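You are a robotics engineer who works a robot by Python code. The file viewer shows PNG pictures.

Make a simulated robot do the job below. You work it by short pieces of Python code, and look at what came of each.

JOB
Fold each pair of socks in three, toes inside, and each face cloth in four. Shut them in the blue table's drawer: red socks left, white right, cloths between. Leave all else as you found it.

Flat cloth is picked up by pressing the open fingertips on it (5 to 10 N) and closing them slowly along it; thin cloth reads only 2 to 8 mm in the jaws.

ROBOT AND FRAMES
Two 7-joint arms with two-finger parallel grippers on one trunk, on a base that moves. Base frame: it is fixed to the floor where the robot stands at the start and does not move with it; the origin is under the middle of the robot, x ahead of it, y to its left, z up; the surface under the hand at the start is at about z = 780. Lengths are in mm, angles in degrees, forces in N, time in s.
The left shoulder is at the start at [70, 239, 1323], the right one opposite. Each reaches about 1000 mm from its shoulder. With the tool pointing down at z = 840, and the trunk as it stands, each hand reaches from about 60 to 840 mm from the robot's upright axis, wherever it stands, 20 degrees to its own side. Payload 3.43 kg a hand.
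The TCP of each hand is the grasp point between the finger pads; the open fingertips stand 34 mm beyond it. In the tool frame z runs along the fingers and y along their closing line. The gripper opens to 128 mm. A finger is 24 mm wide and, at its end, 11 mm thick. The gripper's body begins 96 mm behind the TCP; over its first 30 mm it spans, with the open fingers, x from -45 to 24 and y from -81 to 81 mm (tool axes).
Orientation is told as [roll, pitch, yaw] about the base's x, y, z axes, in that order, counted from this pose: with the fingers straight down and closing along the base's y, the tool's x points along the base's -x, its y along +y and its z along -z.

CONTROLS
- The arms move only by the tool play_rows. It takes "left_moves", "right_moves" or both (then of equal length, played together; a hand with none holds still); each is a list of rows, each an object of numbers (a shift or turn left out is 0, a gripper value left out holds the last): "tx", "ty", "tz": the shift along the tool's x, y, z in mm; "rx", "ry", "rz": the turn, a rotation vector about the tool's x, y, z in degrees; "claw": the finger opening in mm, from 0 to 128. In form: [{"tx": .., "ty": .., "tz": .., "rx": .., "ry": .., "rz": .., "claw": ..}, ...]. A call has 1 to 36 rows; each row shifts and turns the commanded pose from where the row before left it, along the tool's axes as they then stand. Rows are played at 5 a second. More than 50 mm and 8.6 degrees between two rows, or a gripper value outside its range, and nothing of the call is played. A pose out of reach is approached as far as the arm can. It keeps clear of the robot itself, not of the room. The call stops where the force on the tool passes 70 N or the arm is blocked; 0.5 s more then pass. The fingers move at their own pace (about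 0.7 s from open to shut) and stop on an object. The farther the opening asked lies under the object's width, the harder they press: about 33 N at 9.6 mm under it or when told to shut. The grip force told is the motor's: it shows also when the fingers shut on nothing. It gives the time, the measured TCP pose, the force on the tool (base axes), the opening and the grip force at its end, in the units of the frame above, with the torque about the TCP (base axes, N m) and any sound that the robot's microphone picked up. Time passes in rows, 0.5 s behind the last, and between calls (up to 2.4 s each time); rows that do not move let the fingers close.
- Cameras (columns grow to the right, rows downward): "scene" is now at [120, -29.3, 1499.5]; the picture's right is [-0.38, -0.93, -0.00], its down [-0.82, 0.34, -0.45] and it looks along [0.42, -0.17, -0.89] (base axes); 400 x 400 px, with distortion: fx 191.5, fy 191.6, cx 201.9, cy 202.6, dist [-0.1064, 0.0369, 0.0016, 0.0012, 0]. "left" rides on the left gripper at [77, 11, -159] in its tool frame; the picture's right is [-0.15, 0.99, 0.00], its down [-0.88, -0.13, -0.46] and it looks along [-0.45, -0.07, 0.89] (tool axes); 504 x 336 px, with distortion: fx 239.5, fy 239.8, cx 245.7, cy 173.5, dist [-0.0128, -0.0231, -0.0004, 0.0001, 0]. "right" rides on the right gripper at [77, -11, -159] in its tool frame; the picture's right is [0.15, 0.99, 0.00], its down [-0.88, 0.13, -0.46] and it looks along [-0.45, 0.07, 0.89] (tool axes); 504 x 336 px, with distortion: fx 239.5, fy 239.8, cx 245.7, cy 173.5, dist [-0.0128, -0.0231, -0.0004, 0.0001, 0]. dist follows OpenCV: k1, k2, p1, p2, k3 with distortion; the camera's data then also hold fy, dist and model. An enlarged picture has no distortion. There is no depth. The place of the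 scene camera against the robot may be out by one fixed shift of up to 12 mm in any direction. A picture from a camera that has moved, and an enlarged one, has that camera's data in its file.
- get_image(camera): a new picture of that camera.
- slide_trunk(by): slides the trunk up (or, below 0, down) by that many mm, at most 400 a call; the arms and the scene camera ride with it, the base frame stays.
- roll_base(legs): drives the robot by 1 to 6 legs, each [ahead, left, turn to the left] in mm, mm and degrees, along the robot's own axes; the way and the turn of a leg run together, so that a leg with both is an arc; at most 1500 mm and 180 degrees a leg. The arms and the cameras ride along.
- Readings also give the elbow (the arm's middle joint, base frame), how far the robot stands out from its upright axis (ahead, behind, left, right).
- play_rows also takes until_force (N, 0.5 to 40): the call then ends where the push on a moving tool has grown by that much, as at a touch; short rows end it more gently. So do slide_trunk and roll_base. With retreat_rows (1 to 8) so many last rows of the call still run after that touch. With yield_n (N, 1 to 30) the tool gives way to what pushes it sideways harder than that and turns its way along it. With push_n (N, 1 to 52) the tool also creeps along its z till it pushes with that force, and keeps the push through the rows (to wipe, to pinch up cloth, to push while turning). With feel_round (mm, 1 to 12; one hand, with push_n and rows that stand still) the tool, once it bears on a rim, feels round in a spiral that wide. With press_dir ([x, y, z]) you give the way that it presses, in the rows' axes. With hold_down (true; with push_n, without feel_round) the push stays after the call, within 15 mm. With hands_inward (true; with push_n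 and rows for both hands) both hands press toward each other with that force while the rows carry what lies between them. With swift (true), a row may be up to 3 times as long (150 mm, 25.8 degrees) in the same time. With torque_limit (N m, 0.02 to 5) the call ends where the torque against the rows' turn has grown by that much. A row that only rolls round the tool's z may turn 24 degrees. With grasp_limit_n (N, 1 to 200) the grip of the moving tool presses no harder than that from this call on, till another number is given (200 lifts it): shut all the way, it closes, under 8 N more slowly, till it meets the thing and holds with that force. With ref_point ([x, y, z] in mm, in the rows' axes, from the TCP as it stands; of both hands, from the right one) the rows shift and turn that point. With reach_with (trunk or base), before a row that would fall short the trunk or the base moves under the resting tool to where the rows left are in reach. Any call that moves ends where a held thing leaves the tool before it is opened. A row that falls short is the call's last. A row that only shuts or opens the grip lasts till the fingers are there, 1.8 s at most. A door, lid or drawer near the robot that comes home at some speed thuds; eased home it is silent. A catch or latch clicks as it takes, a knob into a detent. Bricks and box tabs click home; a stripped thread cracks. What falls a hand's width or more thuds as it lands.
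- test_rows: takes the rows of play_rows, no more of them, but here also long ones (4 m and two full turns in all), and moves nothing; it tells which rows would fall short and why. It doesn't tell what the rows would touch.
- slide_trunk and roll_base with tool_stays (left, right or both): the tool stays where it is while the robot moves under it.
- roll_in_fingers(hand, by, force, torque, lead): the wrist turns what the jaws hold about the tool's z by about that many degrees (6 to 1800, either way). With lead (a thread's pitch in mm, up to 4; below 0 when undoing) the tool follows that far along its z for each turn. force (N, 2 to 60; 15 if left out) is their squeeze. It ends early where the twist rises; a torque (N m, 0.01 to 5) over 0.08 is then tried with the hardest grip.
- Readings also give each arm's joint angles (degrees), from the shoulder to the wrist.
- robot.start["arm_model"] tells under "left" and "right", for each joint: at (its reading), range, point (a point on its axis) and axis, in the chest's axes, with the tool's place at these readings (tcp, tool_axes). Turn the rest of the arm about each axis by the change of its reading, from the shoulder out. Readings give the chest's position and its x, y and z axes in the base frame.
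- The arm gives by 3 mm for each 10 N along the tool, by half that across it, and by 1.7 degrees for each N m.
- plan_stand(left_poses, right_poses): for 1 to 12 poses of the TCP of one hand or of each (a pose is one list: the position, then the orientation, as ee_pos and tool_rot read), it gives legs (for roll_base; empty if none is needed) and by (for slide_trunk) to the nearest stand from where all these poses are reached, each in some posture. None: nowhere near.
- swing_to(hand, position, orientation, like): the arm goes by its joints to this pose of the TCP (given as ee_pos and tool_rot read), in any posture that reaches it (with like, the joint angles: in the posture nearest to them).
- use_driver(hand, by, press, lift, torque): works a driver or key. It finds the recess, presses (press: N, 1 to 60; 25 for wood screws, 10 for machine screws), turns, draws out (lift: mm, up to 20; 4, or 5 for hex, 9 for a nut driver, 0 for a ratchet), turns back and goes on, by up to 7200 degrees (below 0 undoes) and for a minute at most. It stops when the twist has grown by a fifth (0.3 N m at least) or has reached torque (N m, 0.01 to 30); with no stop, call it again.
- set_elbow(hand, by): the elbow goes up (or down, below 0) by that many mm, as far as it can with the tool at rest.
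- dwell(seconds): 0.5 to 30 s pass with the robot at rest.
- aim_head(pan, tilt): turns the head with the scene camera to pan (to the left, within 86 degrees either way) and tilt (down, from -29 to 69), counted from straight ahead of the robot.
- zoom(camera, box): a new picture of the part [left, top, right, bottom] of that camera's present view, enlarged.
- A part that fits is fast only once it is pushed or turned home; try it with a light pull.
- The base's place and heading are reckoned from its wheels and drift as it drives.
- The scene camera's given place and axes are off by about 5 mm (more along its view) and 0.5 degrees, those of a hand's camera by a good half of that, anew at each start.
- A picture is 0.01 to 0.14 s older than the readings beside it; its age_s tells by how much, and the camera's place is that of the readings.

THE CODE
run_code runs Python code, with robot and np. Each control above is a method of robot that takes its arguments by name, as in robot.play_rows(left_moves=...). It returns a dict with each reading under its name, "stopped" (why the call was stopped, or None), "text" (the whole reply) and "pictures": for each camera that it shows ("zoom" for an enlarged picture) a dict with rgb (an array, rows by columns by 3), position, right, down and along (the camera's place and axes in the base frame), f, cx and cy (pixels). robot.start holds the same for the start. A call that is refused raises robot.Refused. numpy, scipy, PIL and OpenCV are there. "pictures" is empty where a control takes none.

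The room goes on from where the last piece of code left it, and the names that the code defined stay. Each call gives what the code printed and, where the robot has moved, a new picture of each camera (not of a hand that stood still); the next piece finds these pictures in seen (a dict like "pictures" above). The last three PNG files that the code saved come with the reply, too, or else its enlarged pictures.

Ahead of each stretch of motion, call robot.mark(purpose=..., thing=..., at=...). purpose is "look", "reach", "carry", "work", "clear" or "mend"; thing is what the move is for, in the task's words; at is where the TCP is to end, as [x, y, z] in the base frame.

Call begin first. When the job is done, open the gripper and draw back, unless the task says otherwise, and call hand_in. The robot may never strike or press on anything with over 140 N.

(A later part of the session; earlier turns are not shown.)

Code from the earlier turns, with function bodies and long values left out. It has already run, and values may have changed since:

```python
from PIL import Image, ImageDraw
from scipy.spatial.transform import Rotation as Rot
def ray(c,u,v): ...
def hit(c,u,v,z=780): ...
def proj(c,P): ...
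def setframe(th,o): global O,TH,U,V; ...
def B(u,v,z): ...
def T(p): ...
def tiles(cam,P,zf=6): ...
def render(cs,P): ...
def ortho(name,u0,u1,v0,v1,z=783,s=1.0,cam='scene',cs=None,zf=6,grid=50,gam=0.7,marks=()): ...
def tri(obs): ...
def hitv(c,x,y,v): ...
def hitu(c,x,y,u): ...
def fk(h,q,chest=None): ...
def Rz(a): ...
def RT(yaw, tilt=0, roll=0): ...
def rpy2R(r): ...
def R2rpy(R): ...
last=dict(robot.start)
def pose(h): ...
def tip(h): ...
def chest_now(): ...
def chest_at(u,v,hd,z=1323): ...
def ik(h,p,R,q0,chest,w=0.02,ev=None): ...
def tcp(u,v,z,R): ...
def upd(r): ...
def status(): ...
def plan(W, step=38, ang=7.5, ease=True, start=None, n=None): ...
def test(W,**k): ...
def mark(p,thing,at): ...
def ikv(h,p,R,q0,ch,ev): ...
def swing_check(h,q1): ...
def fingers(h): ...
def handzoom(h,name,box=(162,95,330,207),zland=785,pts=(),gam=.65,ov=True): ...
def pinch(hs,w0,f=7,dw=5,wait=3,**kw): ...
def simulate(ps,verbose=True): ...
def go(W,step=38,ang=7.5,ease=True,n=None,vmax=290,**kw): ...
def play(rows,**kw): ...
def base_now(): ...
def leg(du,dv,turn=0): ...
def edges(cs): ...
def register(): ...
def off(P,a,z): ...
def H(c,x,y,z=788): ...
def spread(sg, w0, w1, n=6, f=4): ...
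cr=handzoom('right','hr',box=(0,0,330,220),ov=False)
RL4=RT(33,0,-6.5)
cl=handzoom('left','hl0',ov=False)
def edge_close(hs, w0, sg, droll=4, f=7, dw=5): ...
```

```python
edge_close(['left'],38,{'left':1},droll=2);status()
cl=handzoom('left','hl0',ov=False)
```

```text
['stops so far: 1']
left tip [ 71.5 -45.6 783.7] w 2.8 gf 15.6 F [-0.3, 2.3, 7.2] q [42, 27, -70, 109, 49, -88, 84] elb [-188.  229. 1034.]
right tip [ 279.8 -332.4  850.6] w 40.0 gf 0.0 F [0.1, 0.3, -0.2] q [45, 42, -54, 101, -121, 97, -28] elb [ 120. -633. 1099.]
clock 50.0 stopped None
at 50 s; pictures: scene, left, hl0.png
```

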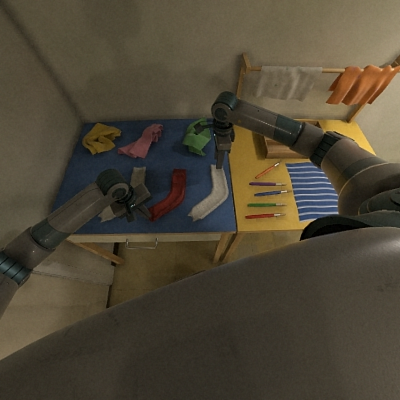

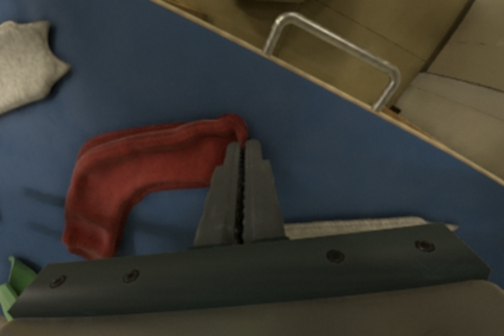

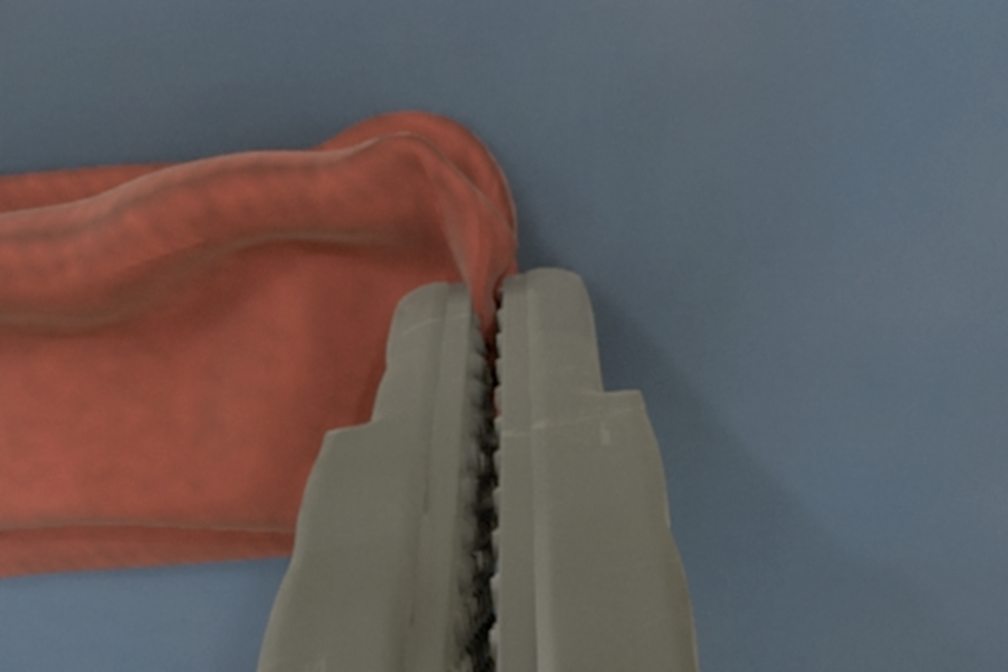

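```python
mark('work','red socks',(157,-133,795))
go({'left':[((79,-54,812),RT(36,0,-5)),((106,-83,836),RT(45,0,0))]},step=20);status()
cl=handzoom('left','hl0',box=(80,60,330,227),ov=False)
a=handzoom('right','hr',box=(40,0,220,120),ov=False)
_=ortho('top',0,350,-280,20,s=2.5,z=788)
```

```text
['stops so far: 1']
left tip [105.7 -82.7 833.1] w 2.8 gf 15.9 F [0.2, 0.3, 0.0] q [49, 16, -71, 103, 52, -102, 100] elb [-112.  176. 1053.]
right tip [ 280.  -332.7  850.4] w 40.0 gf 0.1 F [0.0, 0.5, 0.3] q [45, 42, -54, 101, -121, 97, -28] elb [ 120. -633. 1098.]
clock 52.6 stopped None
at 53 s; pictures: scene, left, hl0.png, hr.png, top.png
```

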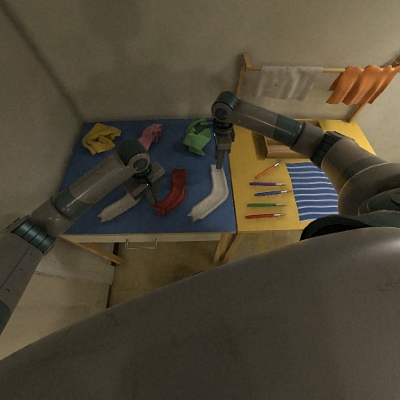

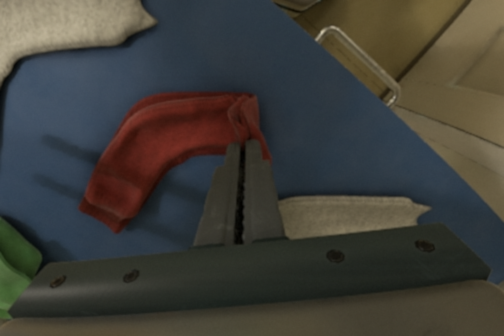

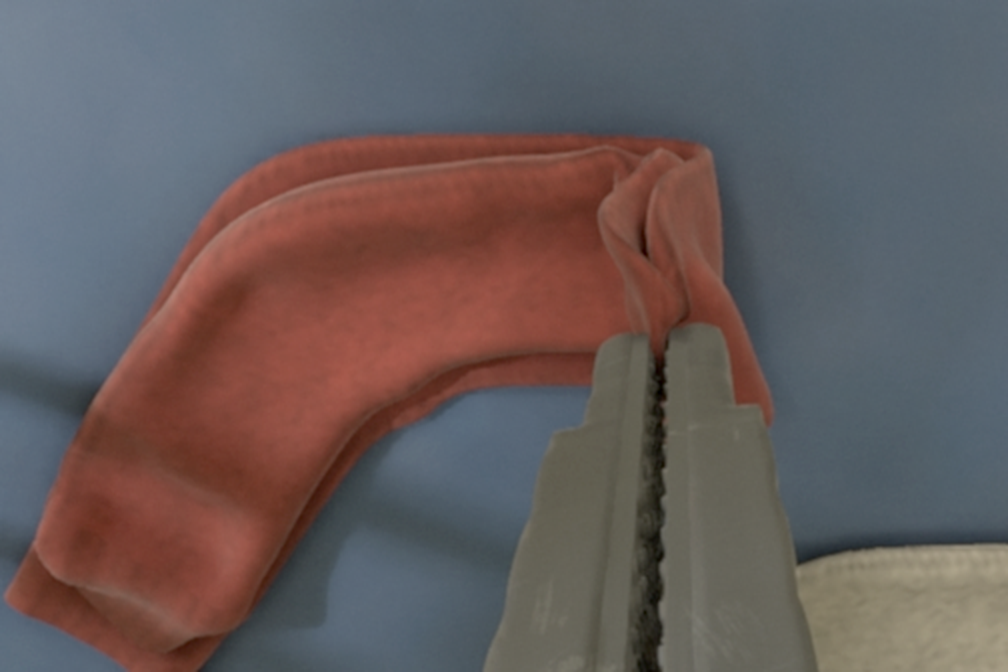

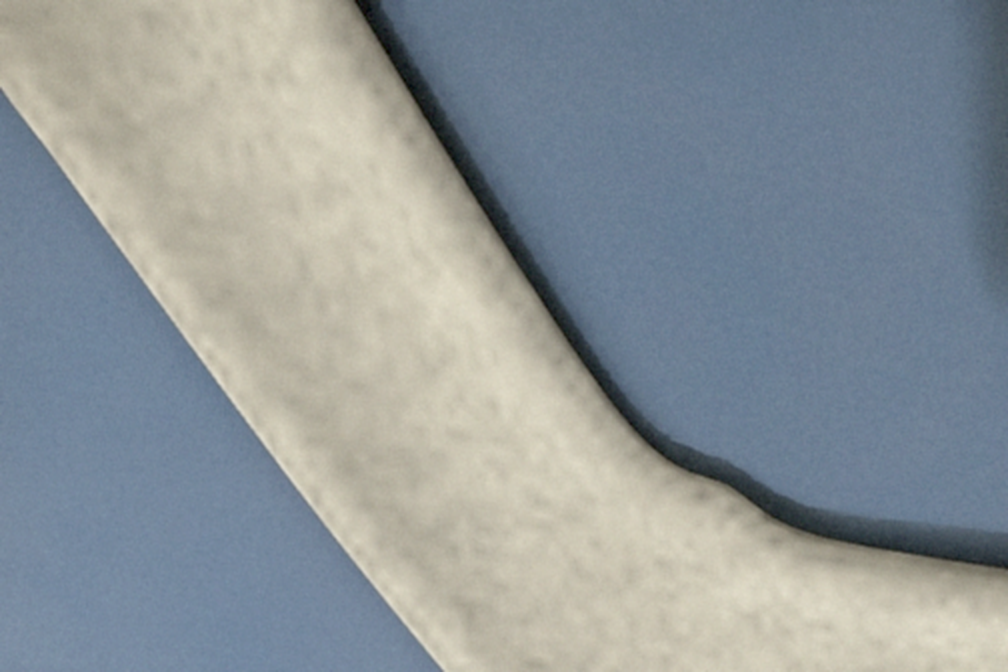

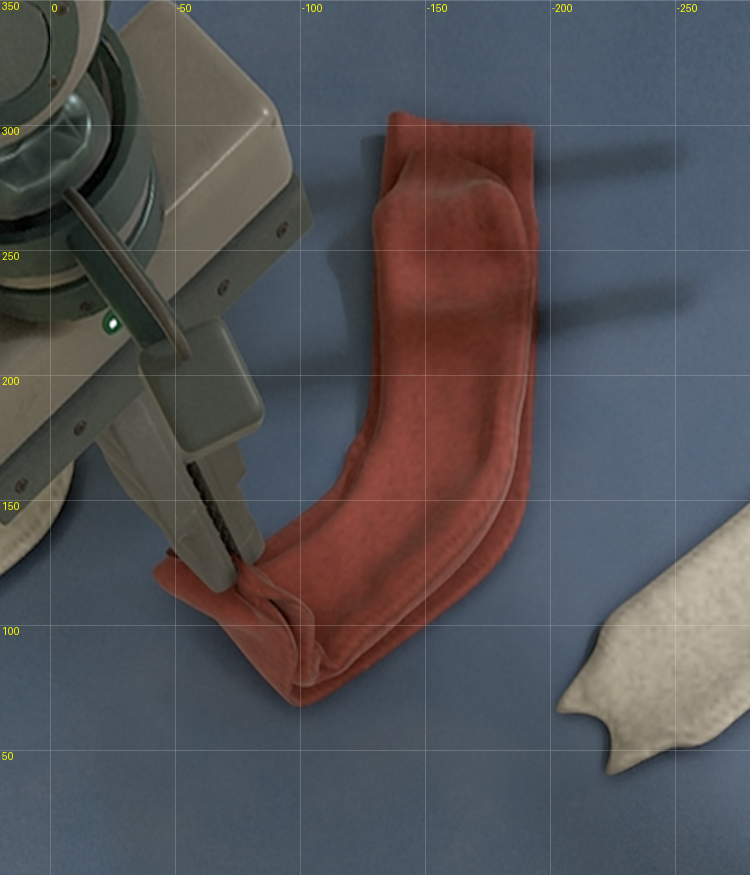

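```python
RL5=RT(58,0,8)
go({'left':[((140,-116,826),RT(53,0,5)),((158,-132,808),RL5),((159,-133,793),RL5)]},step=20);status()
cl=handzoom('left','hl0',box=(130,60,380,227),ov=False)
_=ortho('top',30,330,-250,-20,s=3,z=788,grid=25)
```

```text
['stops so far: 1']
left tip [ 158.3 -132.6  793.1] w 2.8 gf 15.3 F [-0.6, 0.1, 1.0] q [52, 2, -75, 78, 52, -101, 107] elb [ -54.   86. 1065.]
right tip [ 280.  -332.7  850.3] w 40.0 gf 0.0 F [0.2, 0.7, 0.3] q [45, 42, -54, 101, -121, 97, -28] elb [ 120. -633. 1099.]
clock 54.3 stopped None
at 54 s; pictures: scene, left, hl0.png, top.png
```

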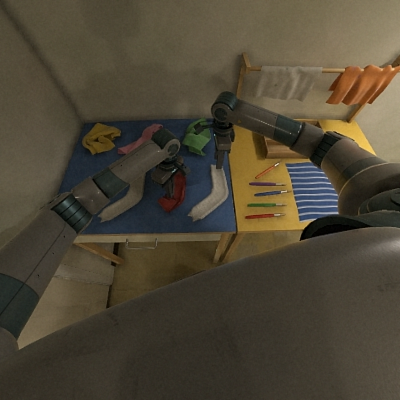

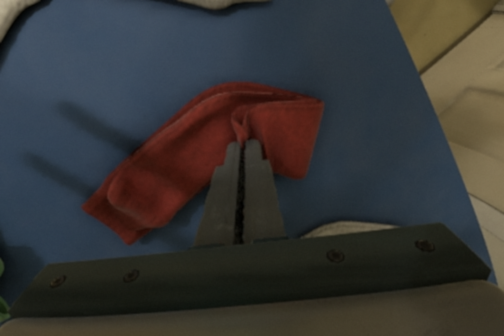

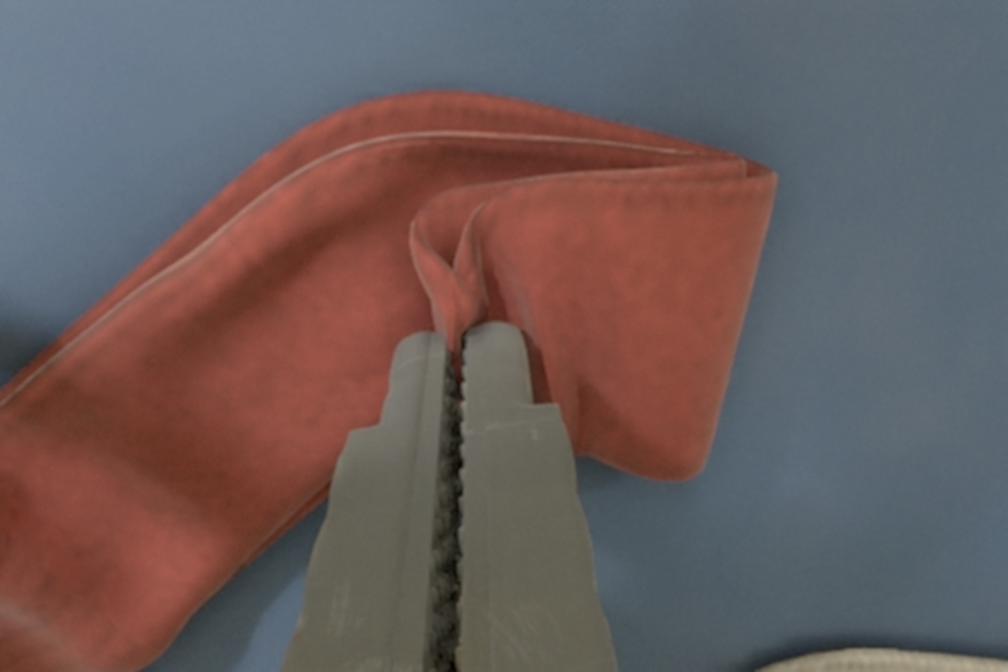

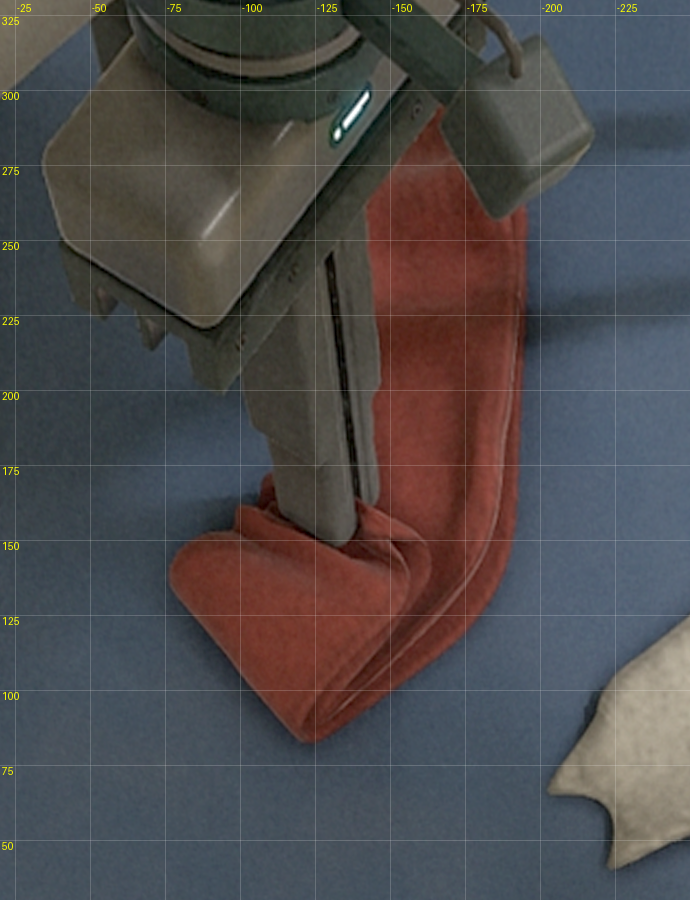

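```python
mark('clear','red socks',(190,-152,850))
p=tip('left');d=np.array([.85,-.53,0])
go({'left':[(p+d*6+[0,0,1],RL5,16)]},n=2,ease=False)
go({'left':[(p+d*20+[0,0,1],RL5),(p+d*38+[0,0,2],RL5),(p+d*42+[0,0,22],RL5),(p+d*25+[0,0,60],RT(62,0,0),36)]},step=14);status()
cl=handzoom('left','hl0',box=(130,40,380,207),ov=False)
_=ortho('top',30,330,-250,-20,s=3,z=788,grid=25)
```

```text
['stops so far: 1']
['stops so far: 1']
left tip [ 180.1 -146.4  852.8] w 35.8 gf 0.1 F [0.1, 0.4, 1.0] q [54, 4, -71, 87, 52, -102, 114] elb [ -50.  100. 1079.]
right tip [ 280.  -332.7  850.2] w 40.0 gf 0.1 F [0.4, 0.4, 0.3] q [45, 42, -54, 101, -121, 97, -28] elb [ 120. -633. 1099.]
clock 57.5 stopped None
at 57 s; pictures: scene, left, hl0.png, top.png
```

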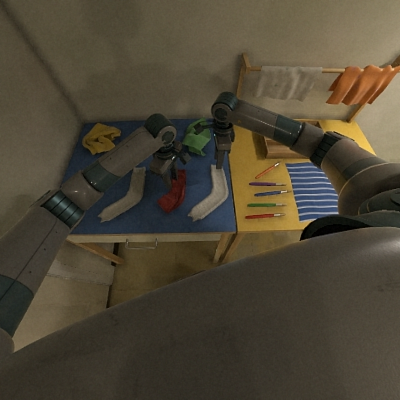

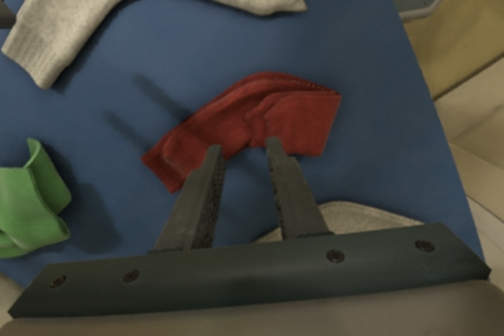

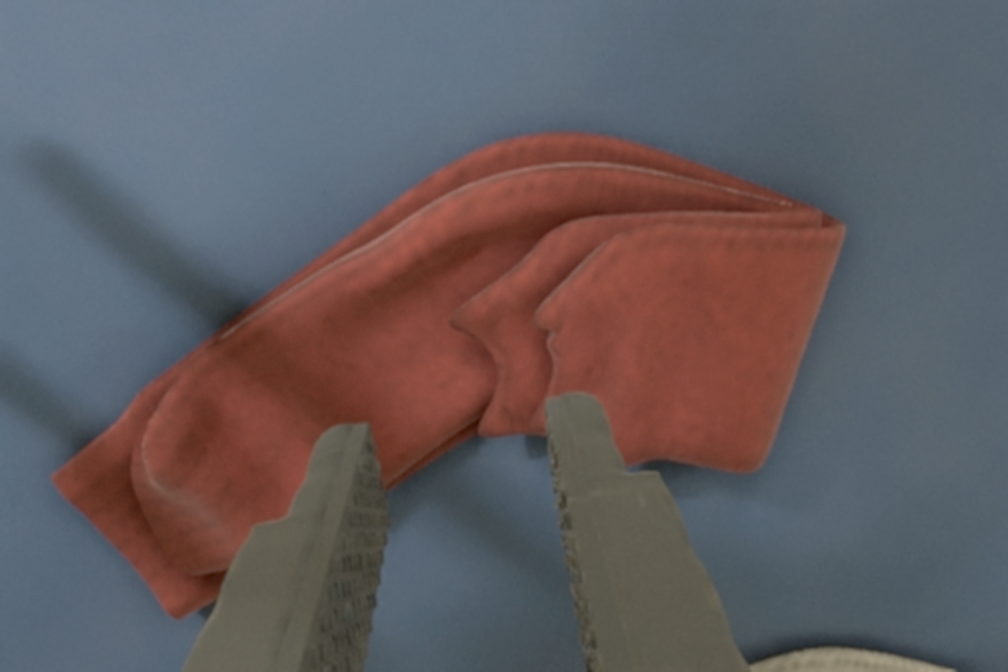

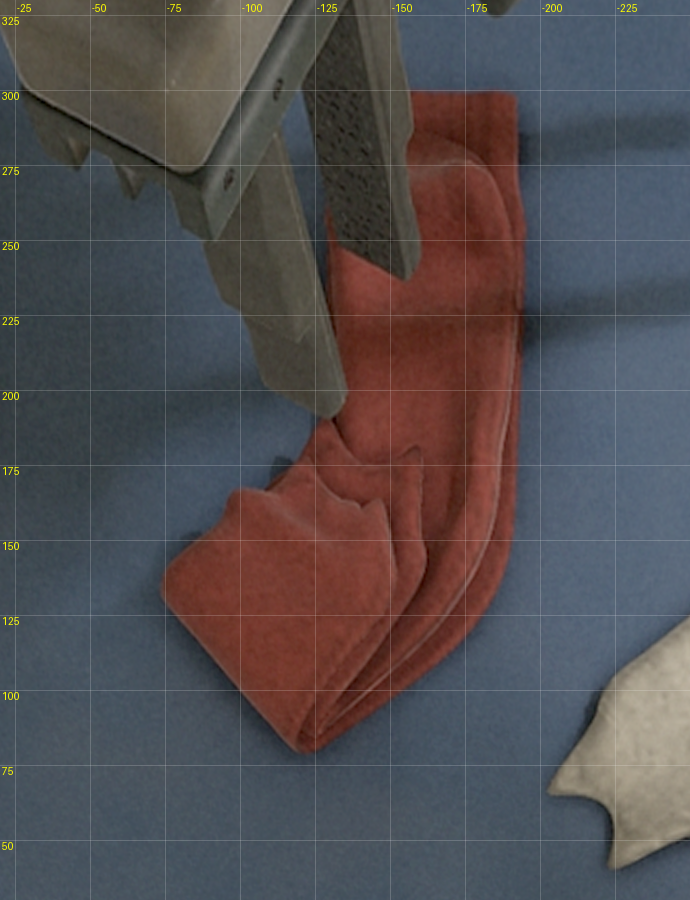

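```python
def swing(h,P,R,ev=None,like=None,zmin=800,vmax=290,dry=False):
    ch=chest_now();q0=np.array(last[h+'_joint angles'] if like is None else like,float);X=tcp(*P,R)
    q,e,pts=ikv(h,X,R,q0,ch,ev) if ev is not None else ik(h,X,R,q0,ch)
    o=swing_check(h,q);print('swing',q.round(),round(e,1),'elbow',pts[3].round(),'min z',o[:,2].min(),'max elbow v',o[:,4].max())
    if dry: print(o);return q
    assert e<2 and o[:,2].min()>=min(zmin,tip(h)[2]-2) and o[:,4].max()<vmax
    r=upd(robot.swing_to(hand=h,position=X.tolist(),orientation=R2rpy(R).tolist(),like=q.tolist()))
    if r['stopped']: print(r['text']);raise RuntimeError(r['stopped'])
    return r
mark('reach','white socks',(66,150,830))
swing('left',(66,150,830),RT(35,6,-3),ev=200)
mark('reach','red socks',(285,-163,783))
RR4=RT(-90,0,-6.5)
go({'right':[((285,-200,835),RT(-89,0,-5),42),((285,-164,808),RR4)]});status()
cr=handzoom('right','hr');cl=handzoom('left','hl')
_=ortho('top',0,350,-420,220,s=2,z=785,grid=25)
```

```text
swing [  23.   25.  -25.  110.   33. -110.   47.] 0.0 elbow [-274.  200.  971.] min z 830.0 max elbow v 200.0
['stops so far: 1']
left tip [ 66.2 150.2 829.7] w 35.8 gf 0.0 F [-0.6, 0.3, -1.0] q [23, 27, -27, 110, 35, -110, 49] elb [-277.  209.  977.]
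right tip [ 285.1 -164.1  807.2] w 40.0 gf 0.1 F [-0.2, 0.2, -0.3] q [52, 19, -60, 74, -123, 96, -24] elb [ 145. -458. 1080.]
clock 62.2 stopped None
at 62 s; pictures: scene, right, left, hr.png, hl.png, top.png
```

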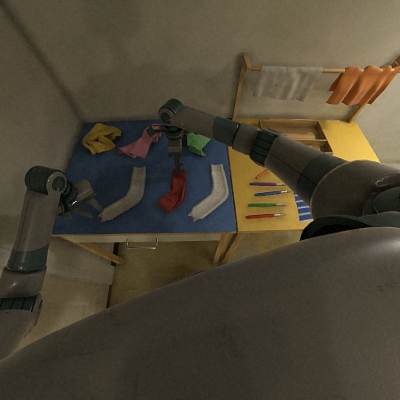

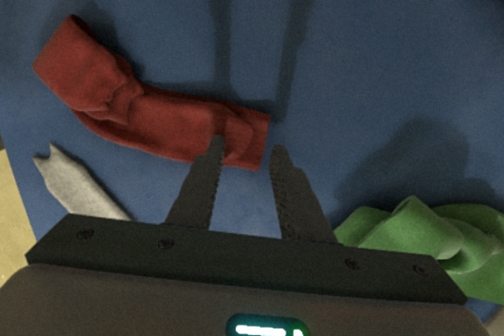

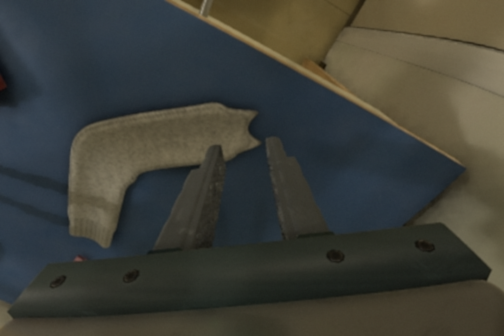

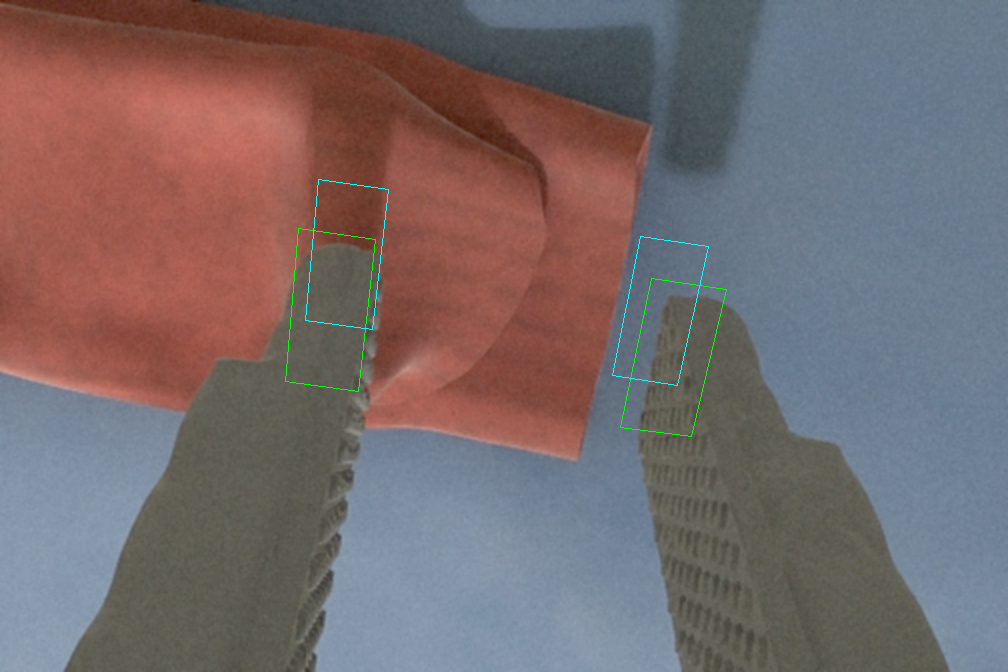

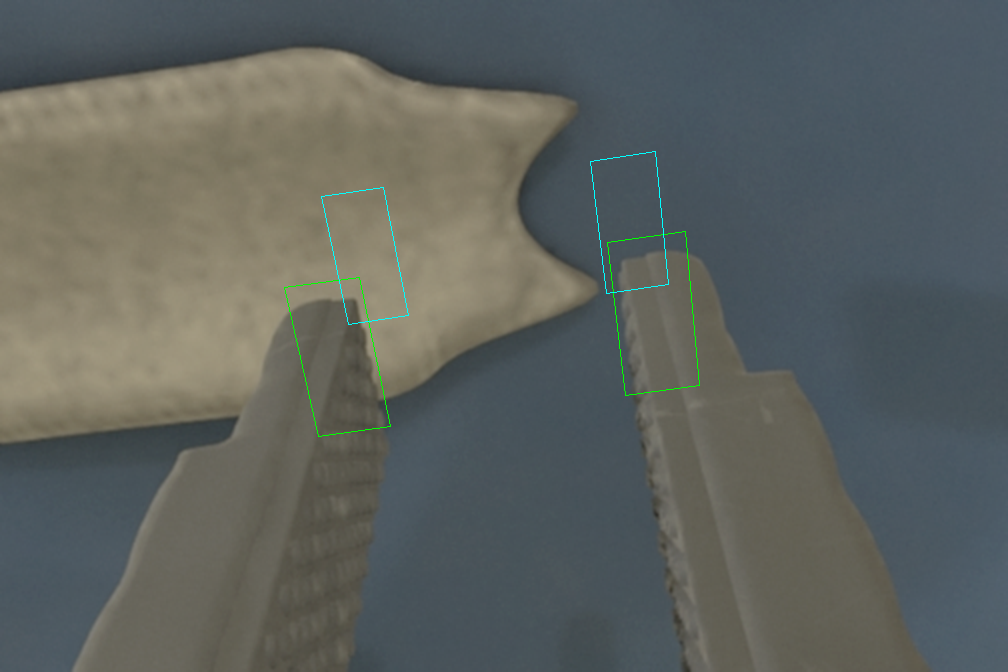

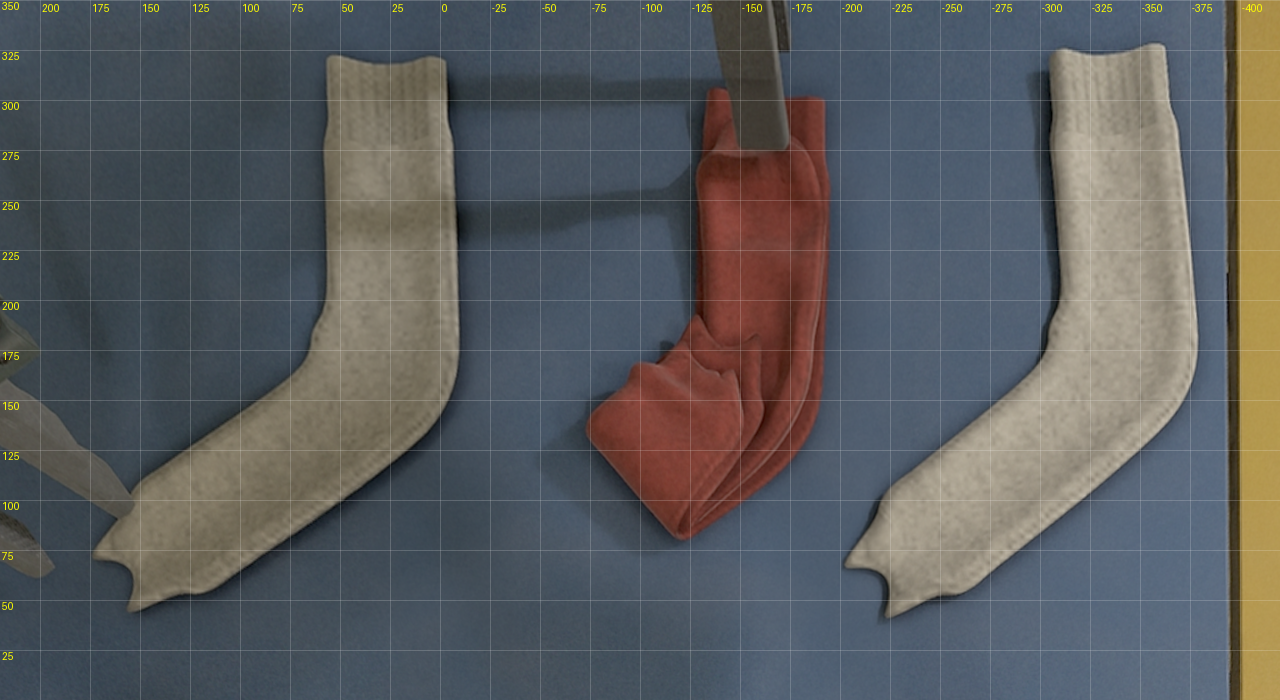

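```python
go({'right':[((283,-163,782.5),RR4)]},step=15)
play({'right':[{},{},{}]},push_n=7);status()
handzoom('right','hr0',ov=False)
edge_close(['right'],41,{'right':1},droll=2);status()
cr=handzoom('right','hr',ov=False)
```

```text
['stops so far: 1']
['stops so far: 1']
left tip [ 65.9 150.2 829.8] w 35.8 gf 0.1 F [-0.3, 0.1, -1.3] q [23, 27, -27, 110, 35, -110, 49] elb [-276.  210.  977.]
right tip [ 283.2 -162.6  784. ] w 39.8 gf 0.1 F [-1.5, -1.4, 7.2] q [50, 18, -59, 72, -124, 94, -26] elb [ 138. -455. 1069.]
clock 64.1 stopped None
['stops so far: 1']
left tip [ 66.2 150.4 829.8] w 35.8 gf 0.1 F [-0.6, 0.3, -1.1] q [23, 27, -27, 110, 35, -110, 49] elb [-276.  210.  977.]
right tip [ 265.3 -161.7  784.2] w 4.0 gf 33.0 F [1.8, -0.7, 5.5] q [49, 19, -59, 73, -123, 95, -25] elb [ 134. -457. 1065.]
clock 66.5 stopped None
at 67 s; pictures: scene, right, hr0.png, hr.png
```

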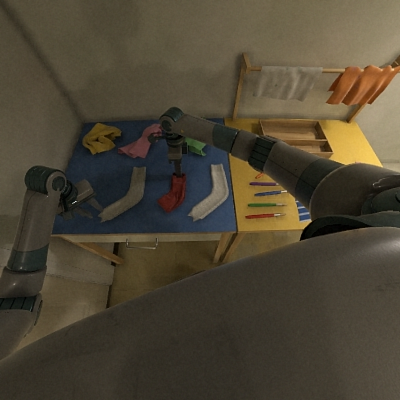

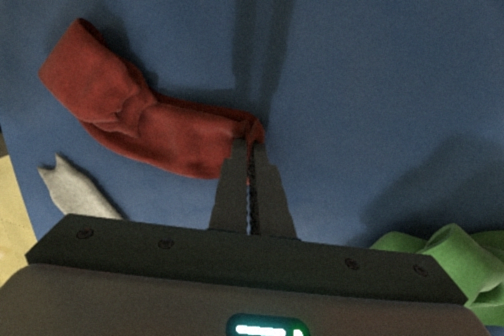

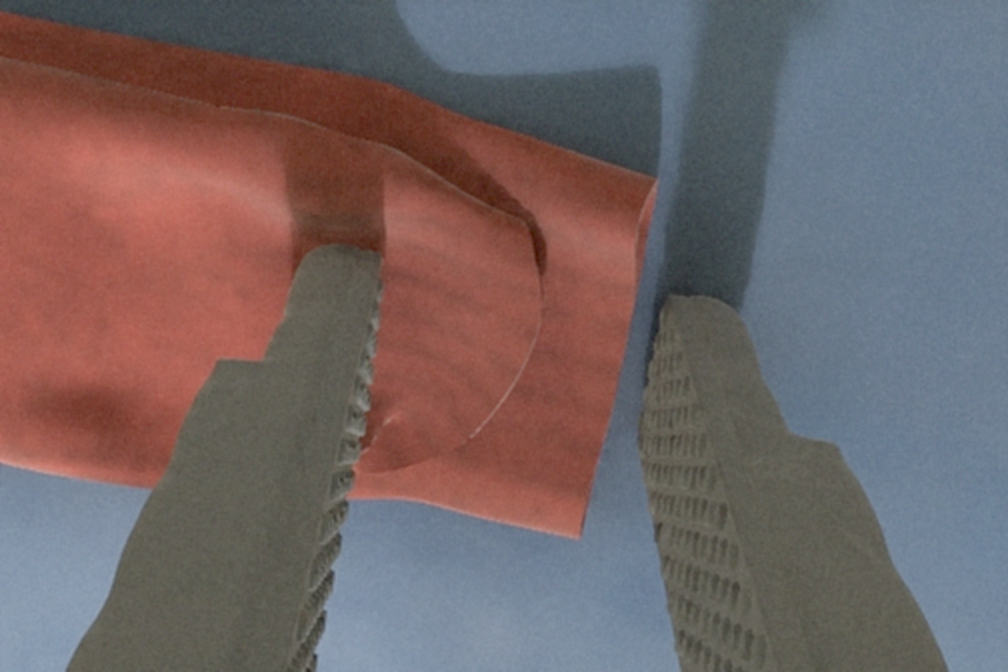

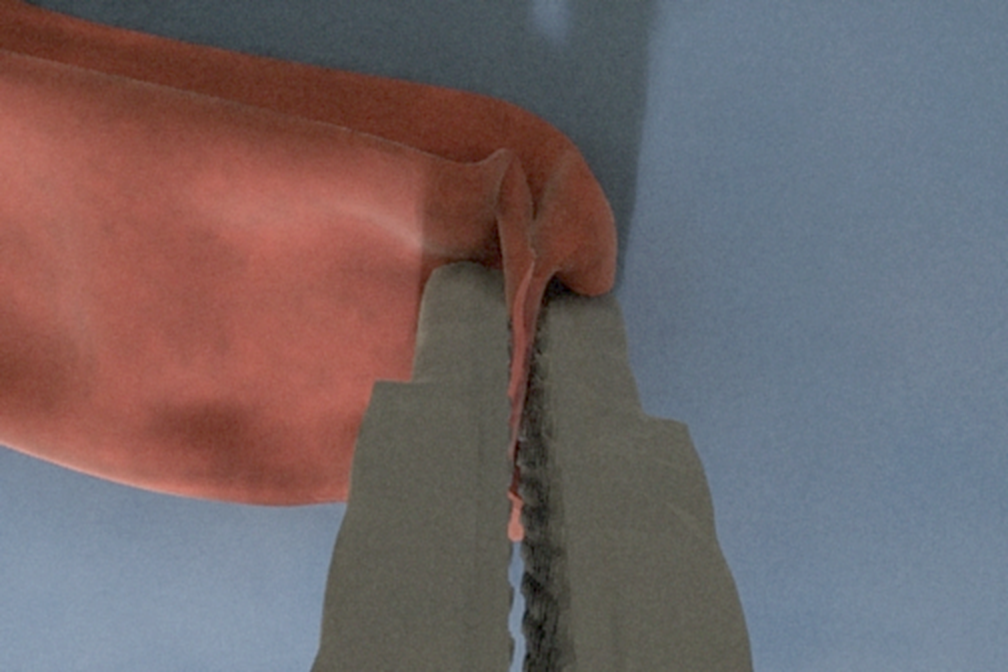

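```python
mark('work','red socks',(149,-133,798))
RR5=RT(-118,0,8)
go({'right':[((255,-160,813),RT(-93,0,-5)),((215,-151,840),RT(-103,0,0)),((170,-139,832),RT(-113,0,5)),((149,-132,813),RR5),((148,-132,798),RR5)]},step=20);status()
cr=handzoom('right','hr',box=(130,60,380,227),ov=False)
_=ortho('top',50,250,-220,-40,s=4,z=792,grid=25)
```

```text
['stops so far: 1']
left tip [ 65.8 150.3 829.9] w 35.8 gf 0.0 F [-0.2, 0.0, -1.0] q [23, 27, -27, 110, 35, -110, 49] elb [-276.  210.  977.]
right tip [ 147.2 -131.8  796.8] w 4.0 gf 33.4 F [0.3, 1.4, 4.2] q [49, 18, -77, 101, -135, 100, 34] elb [ 128. -454. 1057.]
clock 69.0 stopped None
at 70 s; pictures: scene, right, hr.png, top.png
```

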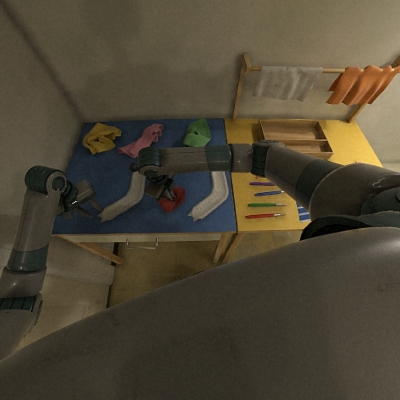

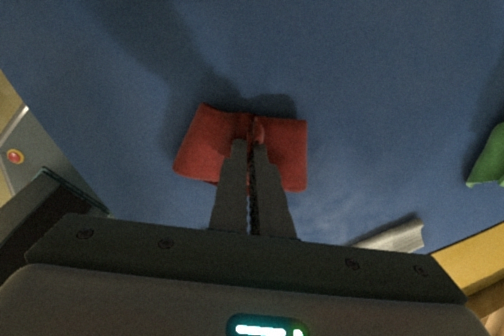

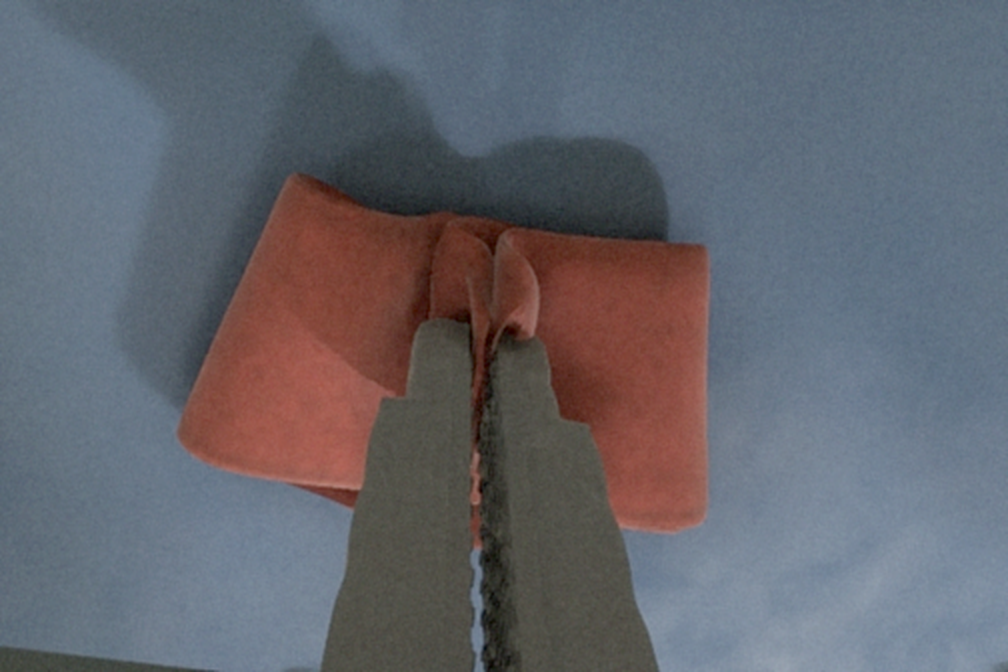

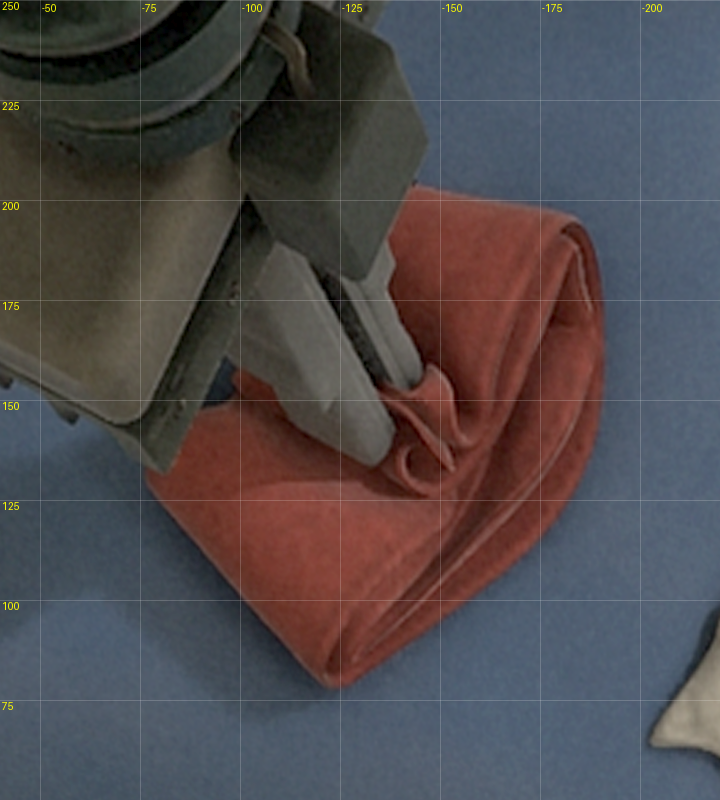

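```python
mark('clear','red socks',(130,-100,860))
p=tip('right');d=np.array([-.87,.5,0]);RR6=RT(-118,0,-3)
go({'right':[(p+d*6+[0,0,2],RR6,16)]},n=2,ease=False)
go({'right':[(p+d*22+[0,0,2],RR6),(p+d*42+[0,0,3],RR6),(p+d*46+[0,0,24],RR6),((135,-95,865),RT(-110,0,-3),30)]},step=14);status()
cr=handzoom('right','hr',box=(150,60,380,213),ov=False)
_=ortho('top',50,250,-220,-40,s=4,z=792,grid=25)
```

```text
['stops so far: 1']
['stops so far: 1']
left tip [ 65.9 150.3 829.7] w 35.8 gf 0.0 F [0.0, 0.1, -1.1] q [23, 27, -27, 110, 35, -110, 49] elb [-276.  210.  976.]
right tip [135.4 -95.4 864.5] w 30.4 gf 0.0 F [-0.4, -0.1, -0.2] q [54, 17, -71, 100, -120, 100, 26] elb [ 148. -438. 1086.]
clock 74.1 stopped None
at 74 s; pictures: scene, right, hr.png, top.png
```

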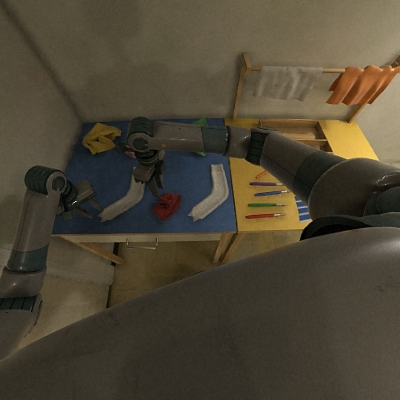

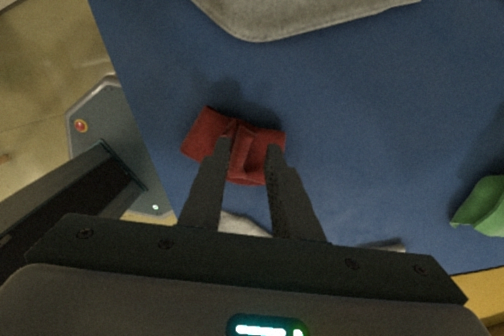

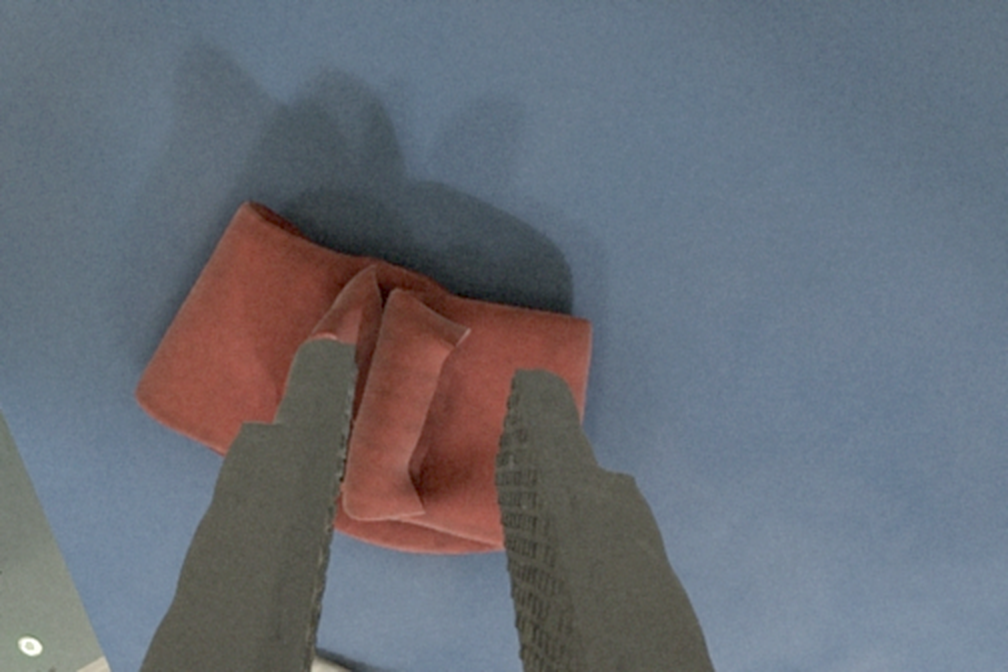

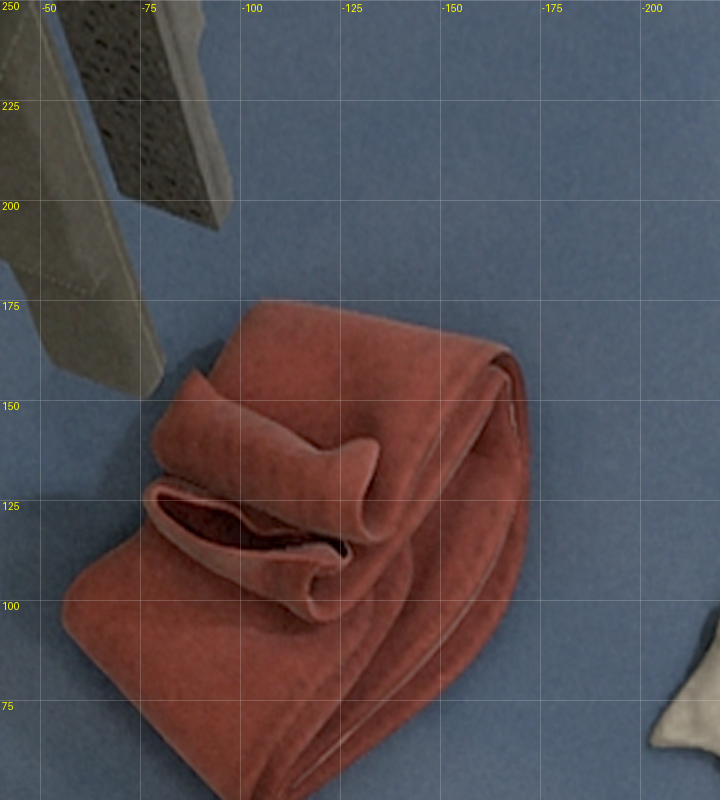

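```python
def szoom(name,P,half=18,cam='scene',gam=.6,size=900):
    c0=robot.get_image(camera=cam)['pictures'][cam];x,y=proj(c0,B(*P));H_,W_=c0['rgb'].shape[:2]
    hx=half*W_/H_;hy=half
    x=np.clip(x,hx,W_-hx);y=np.clip(y,hy,H_-hy)
    c=robot.zoom(camera=cam,box=[float(x-hx),float(y-hy),float(x+hx),float(y+hy)])['pictures']['zoom']
    k=size/c['rgb'].shape[1];c=dict(c);c['k']=k
    Image.fromarray((255*(c['rgb']/255.)**gam).astype(np.uint8)).resize((size,int(c['rgb'].shape[0]*k)),Image.LANCZOS).save(name+'.png');return c
def px(c,x,y): return (c,(x+.5)/c['k']-.5,(y+.5)/c['k']-.5)
def Hk(c,x,y,z): return T(hit(*px(c,x,y),z)).round(1)
def T3(*obs):
    p,e=tri([px(*o) for o in obs]);return T(p).round(1),np.round(e,1)
s1=szoom('z1',(115,-110,795),20)
s2=szoom('z2',(115,-110,795),40,'left')
s3=szoom('z3',(115,-110,795),45,'right')
```

```text
at 74 s; pictures: z1.png, z2.png, z3.png
```

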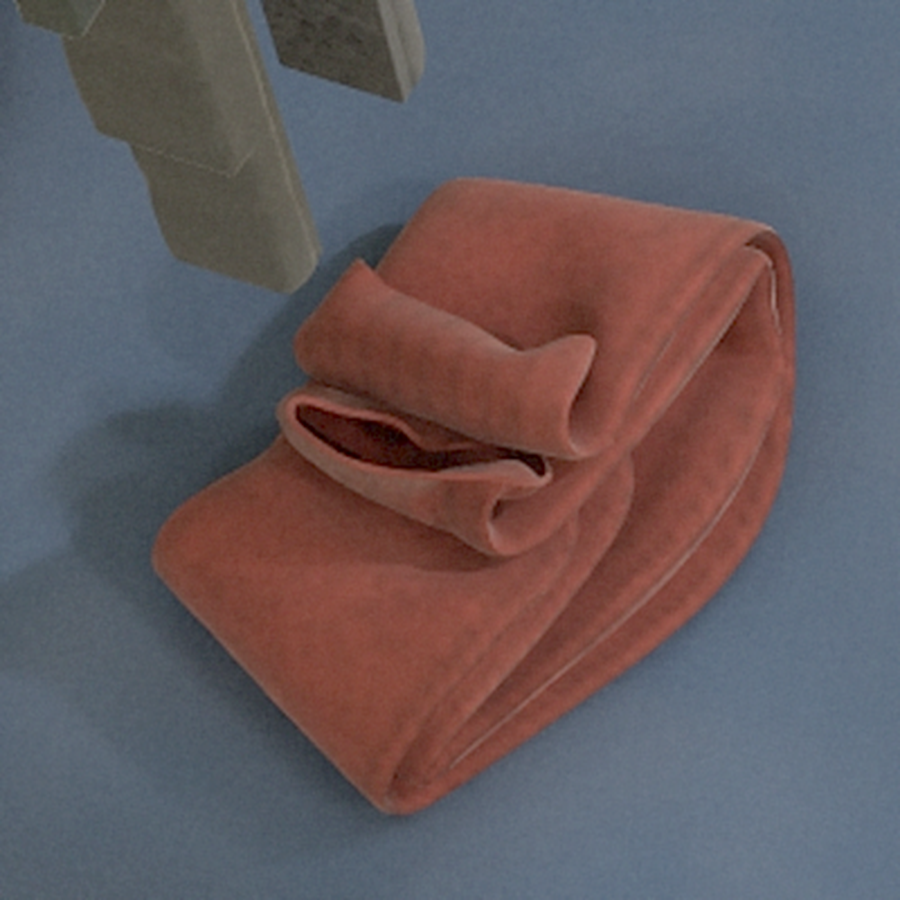

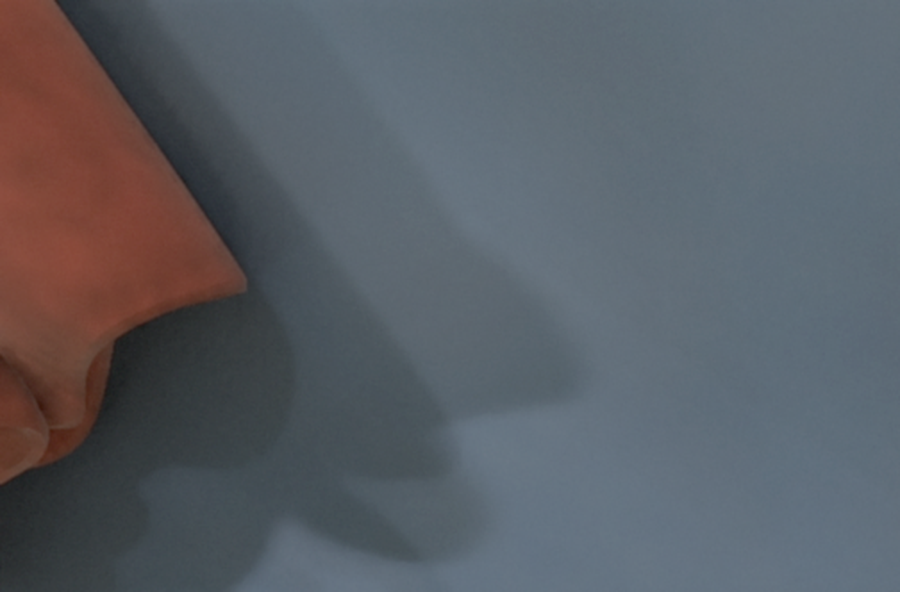

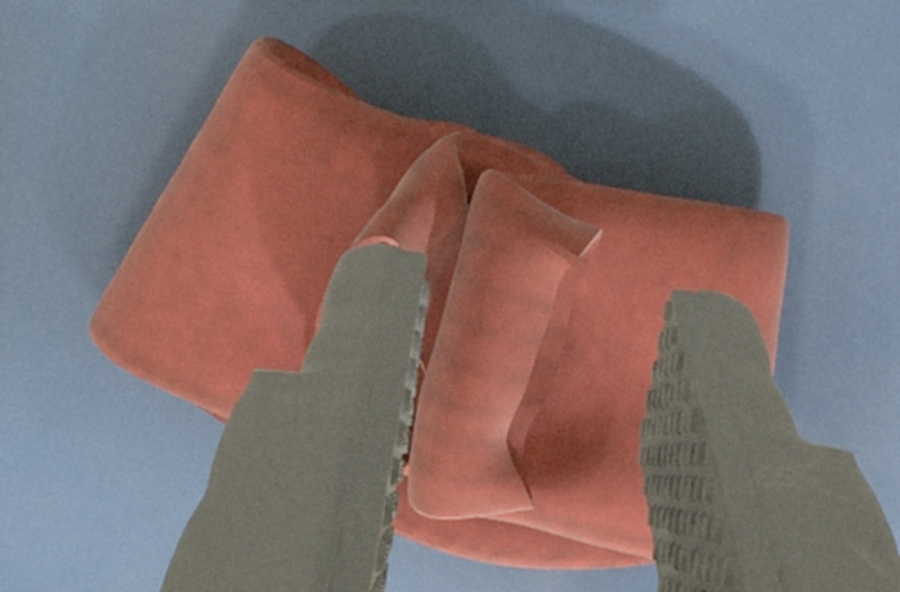

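```python
print(T3((s1,360,260),(s3,602,231)),T3((s1,594,338),(s3,531,508)))
print(T3((s1,297,350),(s3,485,175)),T3((s1,575,450),(s3,418,510)))
print(T3((s1,450,182),(s3,787,220)),T3((s1,157,555),(s3,262,40)),T3((s1,390,805),(s3,92,328)))
print(Hk(s1,770,230,795),Hk(s1,285,410,815),Hk(s1,545,470,815),Hk(s1,500,555,800))
```

```text
(array([144.3, -95.5, 816.5]), array([1.2, 1.2])) (array([ 124.2, -139.9,  821.5]), array([0.8, 0.8]))
(array([127.6, -84.4, 812.6]), array([0.9, 0.9])) (array([ 103.9, -137.8,  818.3]), array([1.7, 1.7]))
(array([ 174. , -106.3,  793.8]), array([1.4, 1.4])) (array([ 94. , -59. , 797.2]), array([1.3, 1.3])) (array([  46.8, -103.9,  791.1]), array([1.5, 1.5]))
[ 160.3 -167.2  795. ] [113.4 -83.1 815. ] [ 100.4 -130.8  815. ] [  90.7 -121.   800. ]
at 74 s; pictures: none, as the robot has not moved
```

```python
mark('mend','red socks',(152,-128,797))
RR7=RT(-114,0,-5)
go({'right':[((153,-129,835),RR7,3),((153,-128.5,798),RR7)]},step=22)
play({'right':[{},{},{}]},push_n=5);status()
handzoom('right','hr0',ov=False)
def sweep(h,s,w0,w1,n=8,f=5):
    rows=[dict(ty=s*(w1-w0)/2/n) for i in range(n)]+[{}]
    for i in range(n): rows[i+1]['claw']=w0+(w1-w0)*(i+1)/n
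    return play({h:rows},push_n=f)
sweep('right',-1,3,62);status()
handzoom('right','hr1',box=(140,90,350,230),ov=False)
go({'right':[(tip('right')+[0,0,25],),(tip('right')+[10,15,60],RT(-108,0,-4),40)]},step=20)
s1=szoom('z1',(115,-110,795),20)
```

```text
['stops so far: 1']
['stops so far: 1']
left tip [ 65.9 150.2 829.8] w 35.8 gf 0.0 F [0.1, -0.2, -0.6] q [23, 27, -27, 110, 35, -110, 49] elb [-276.  210.  977.]
right tip [ 153.1 -128.8  792.6] w 2.0 gf 0.1 F [0.4, 0.3, 1.1] q [49, 21, -72, 96, -123, 92, 22] elb [ 132. -475. 1061.]
clock 77.3 stopped None
['stops so far: 1']
left tip [ 66.  150.3 829.7] w 35.8 gf 0.0 F [-0.3, 0.4, -0.5] q [23, 27, -27, 110, 35, -110, 49] elb [-276.  210.  977.]
right tip [ 125.7 -116.8  788.3] w 62.0 gf 0.2 F [0.9, -0.6, 1.6] q [48, 20, -73, 97, -124, 93, 25] elb [ 125. -465. 1052.]
clock 80.0 stopped None
['stops so far: 1']
at 82 s; pictures: scene, right, hr0.png, hr1.png, z1.png
```

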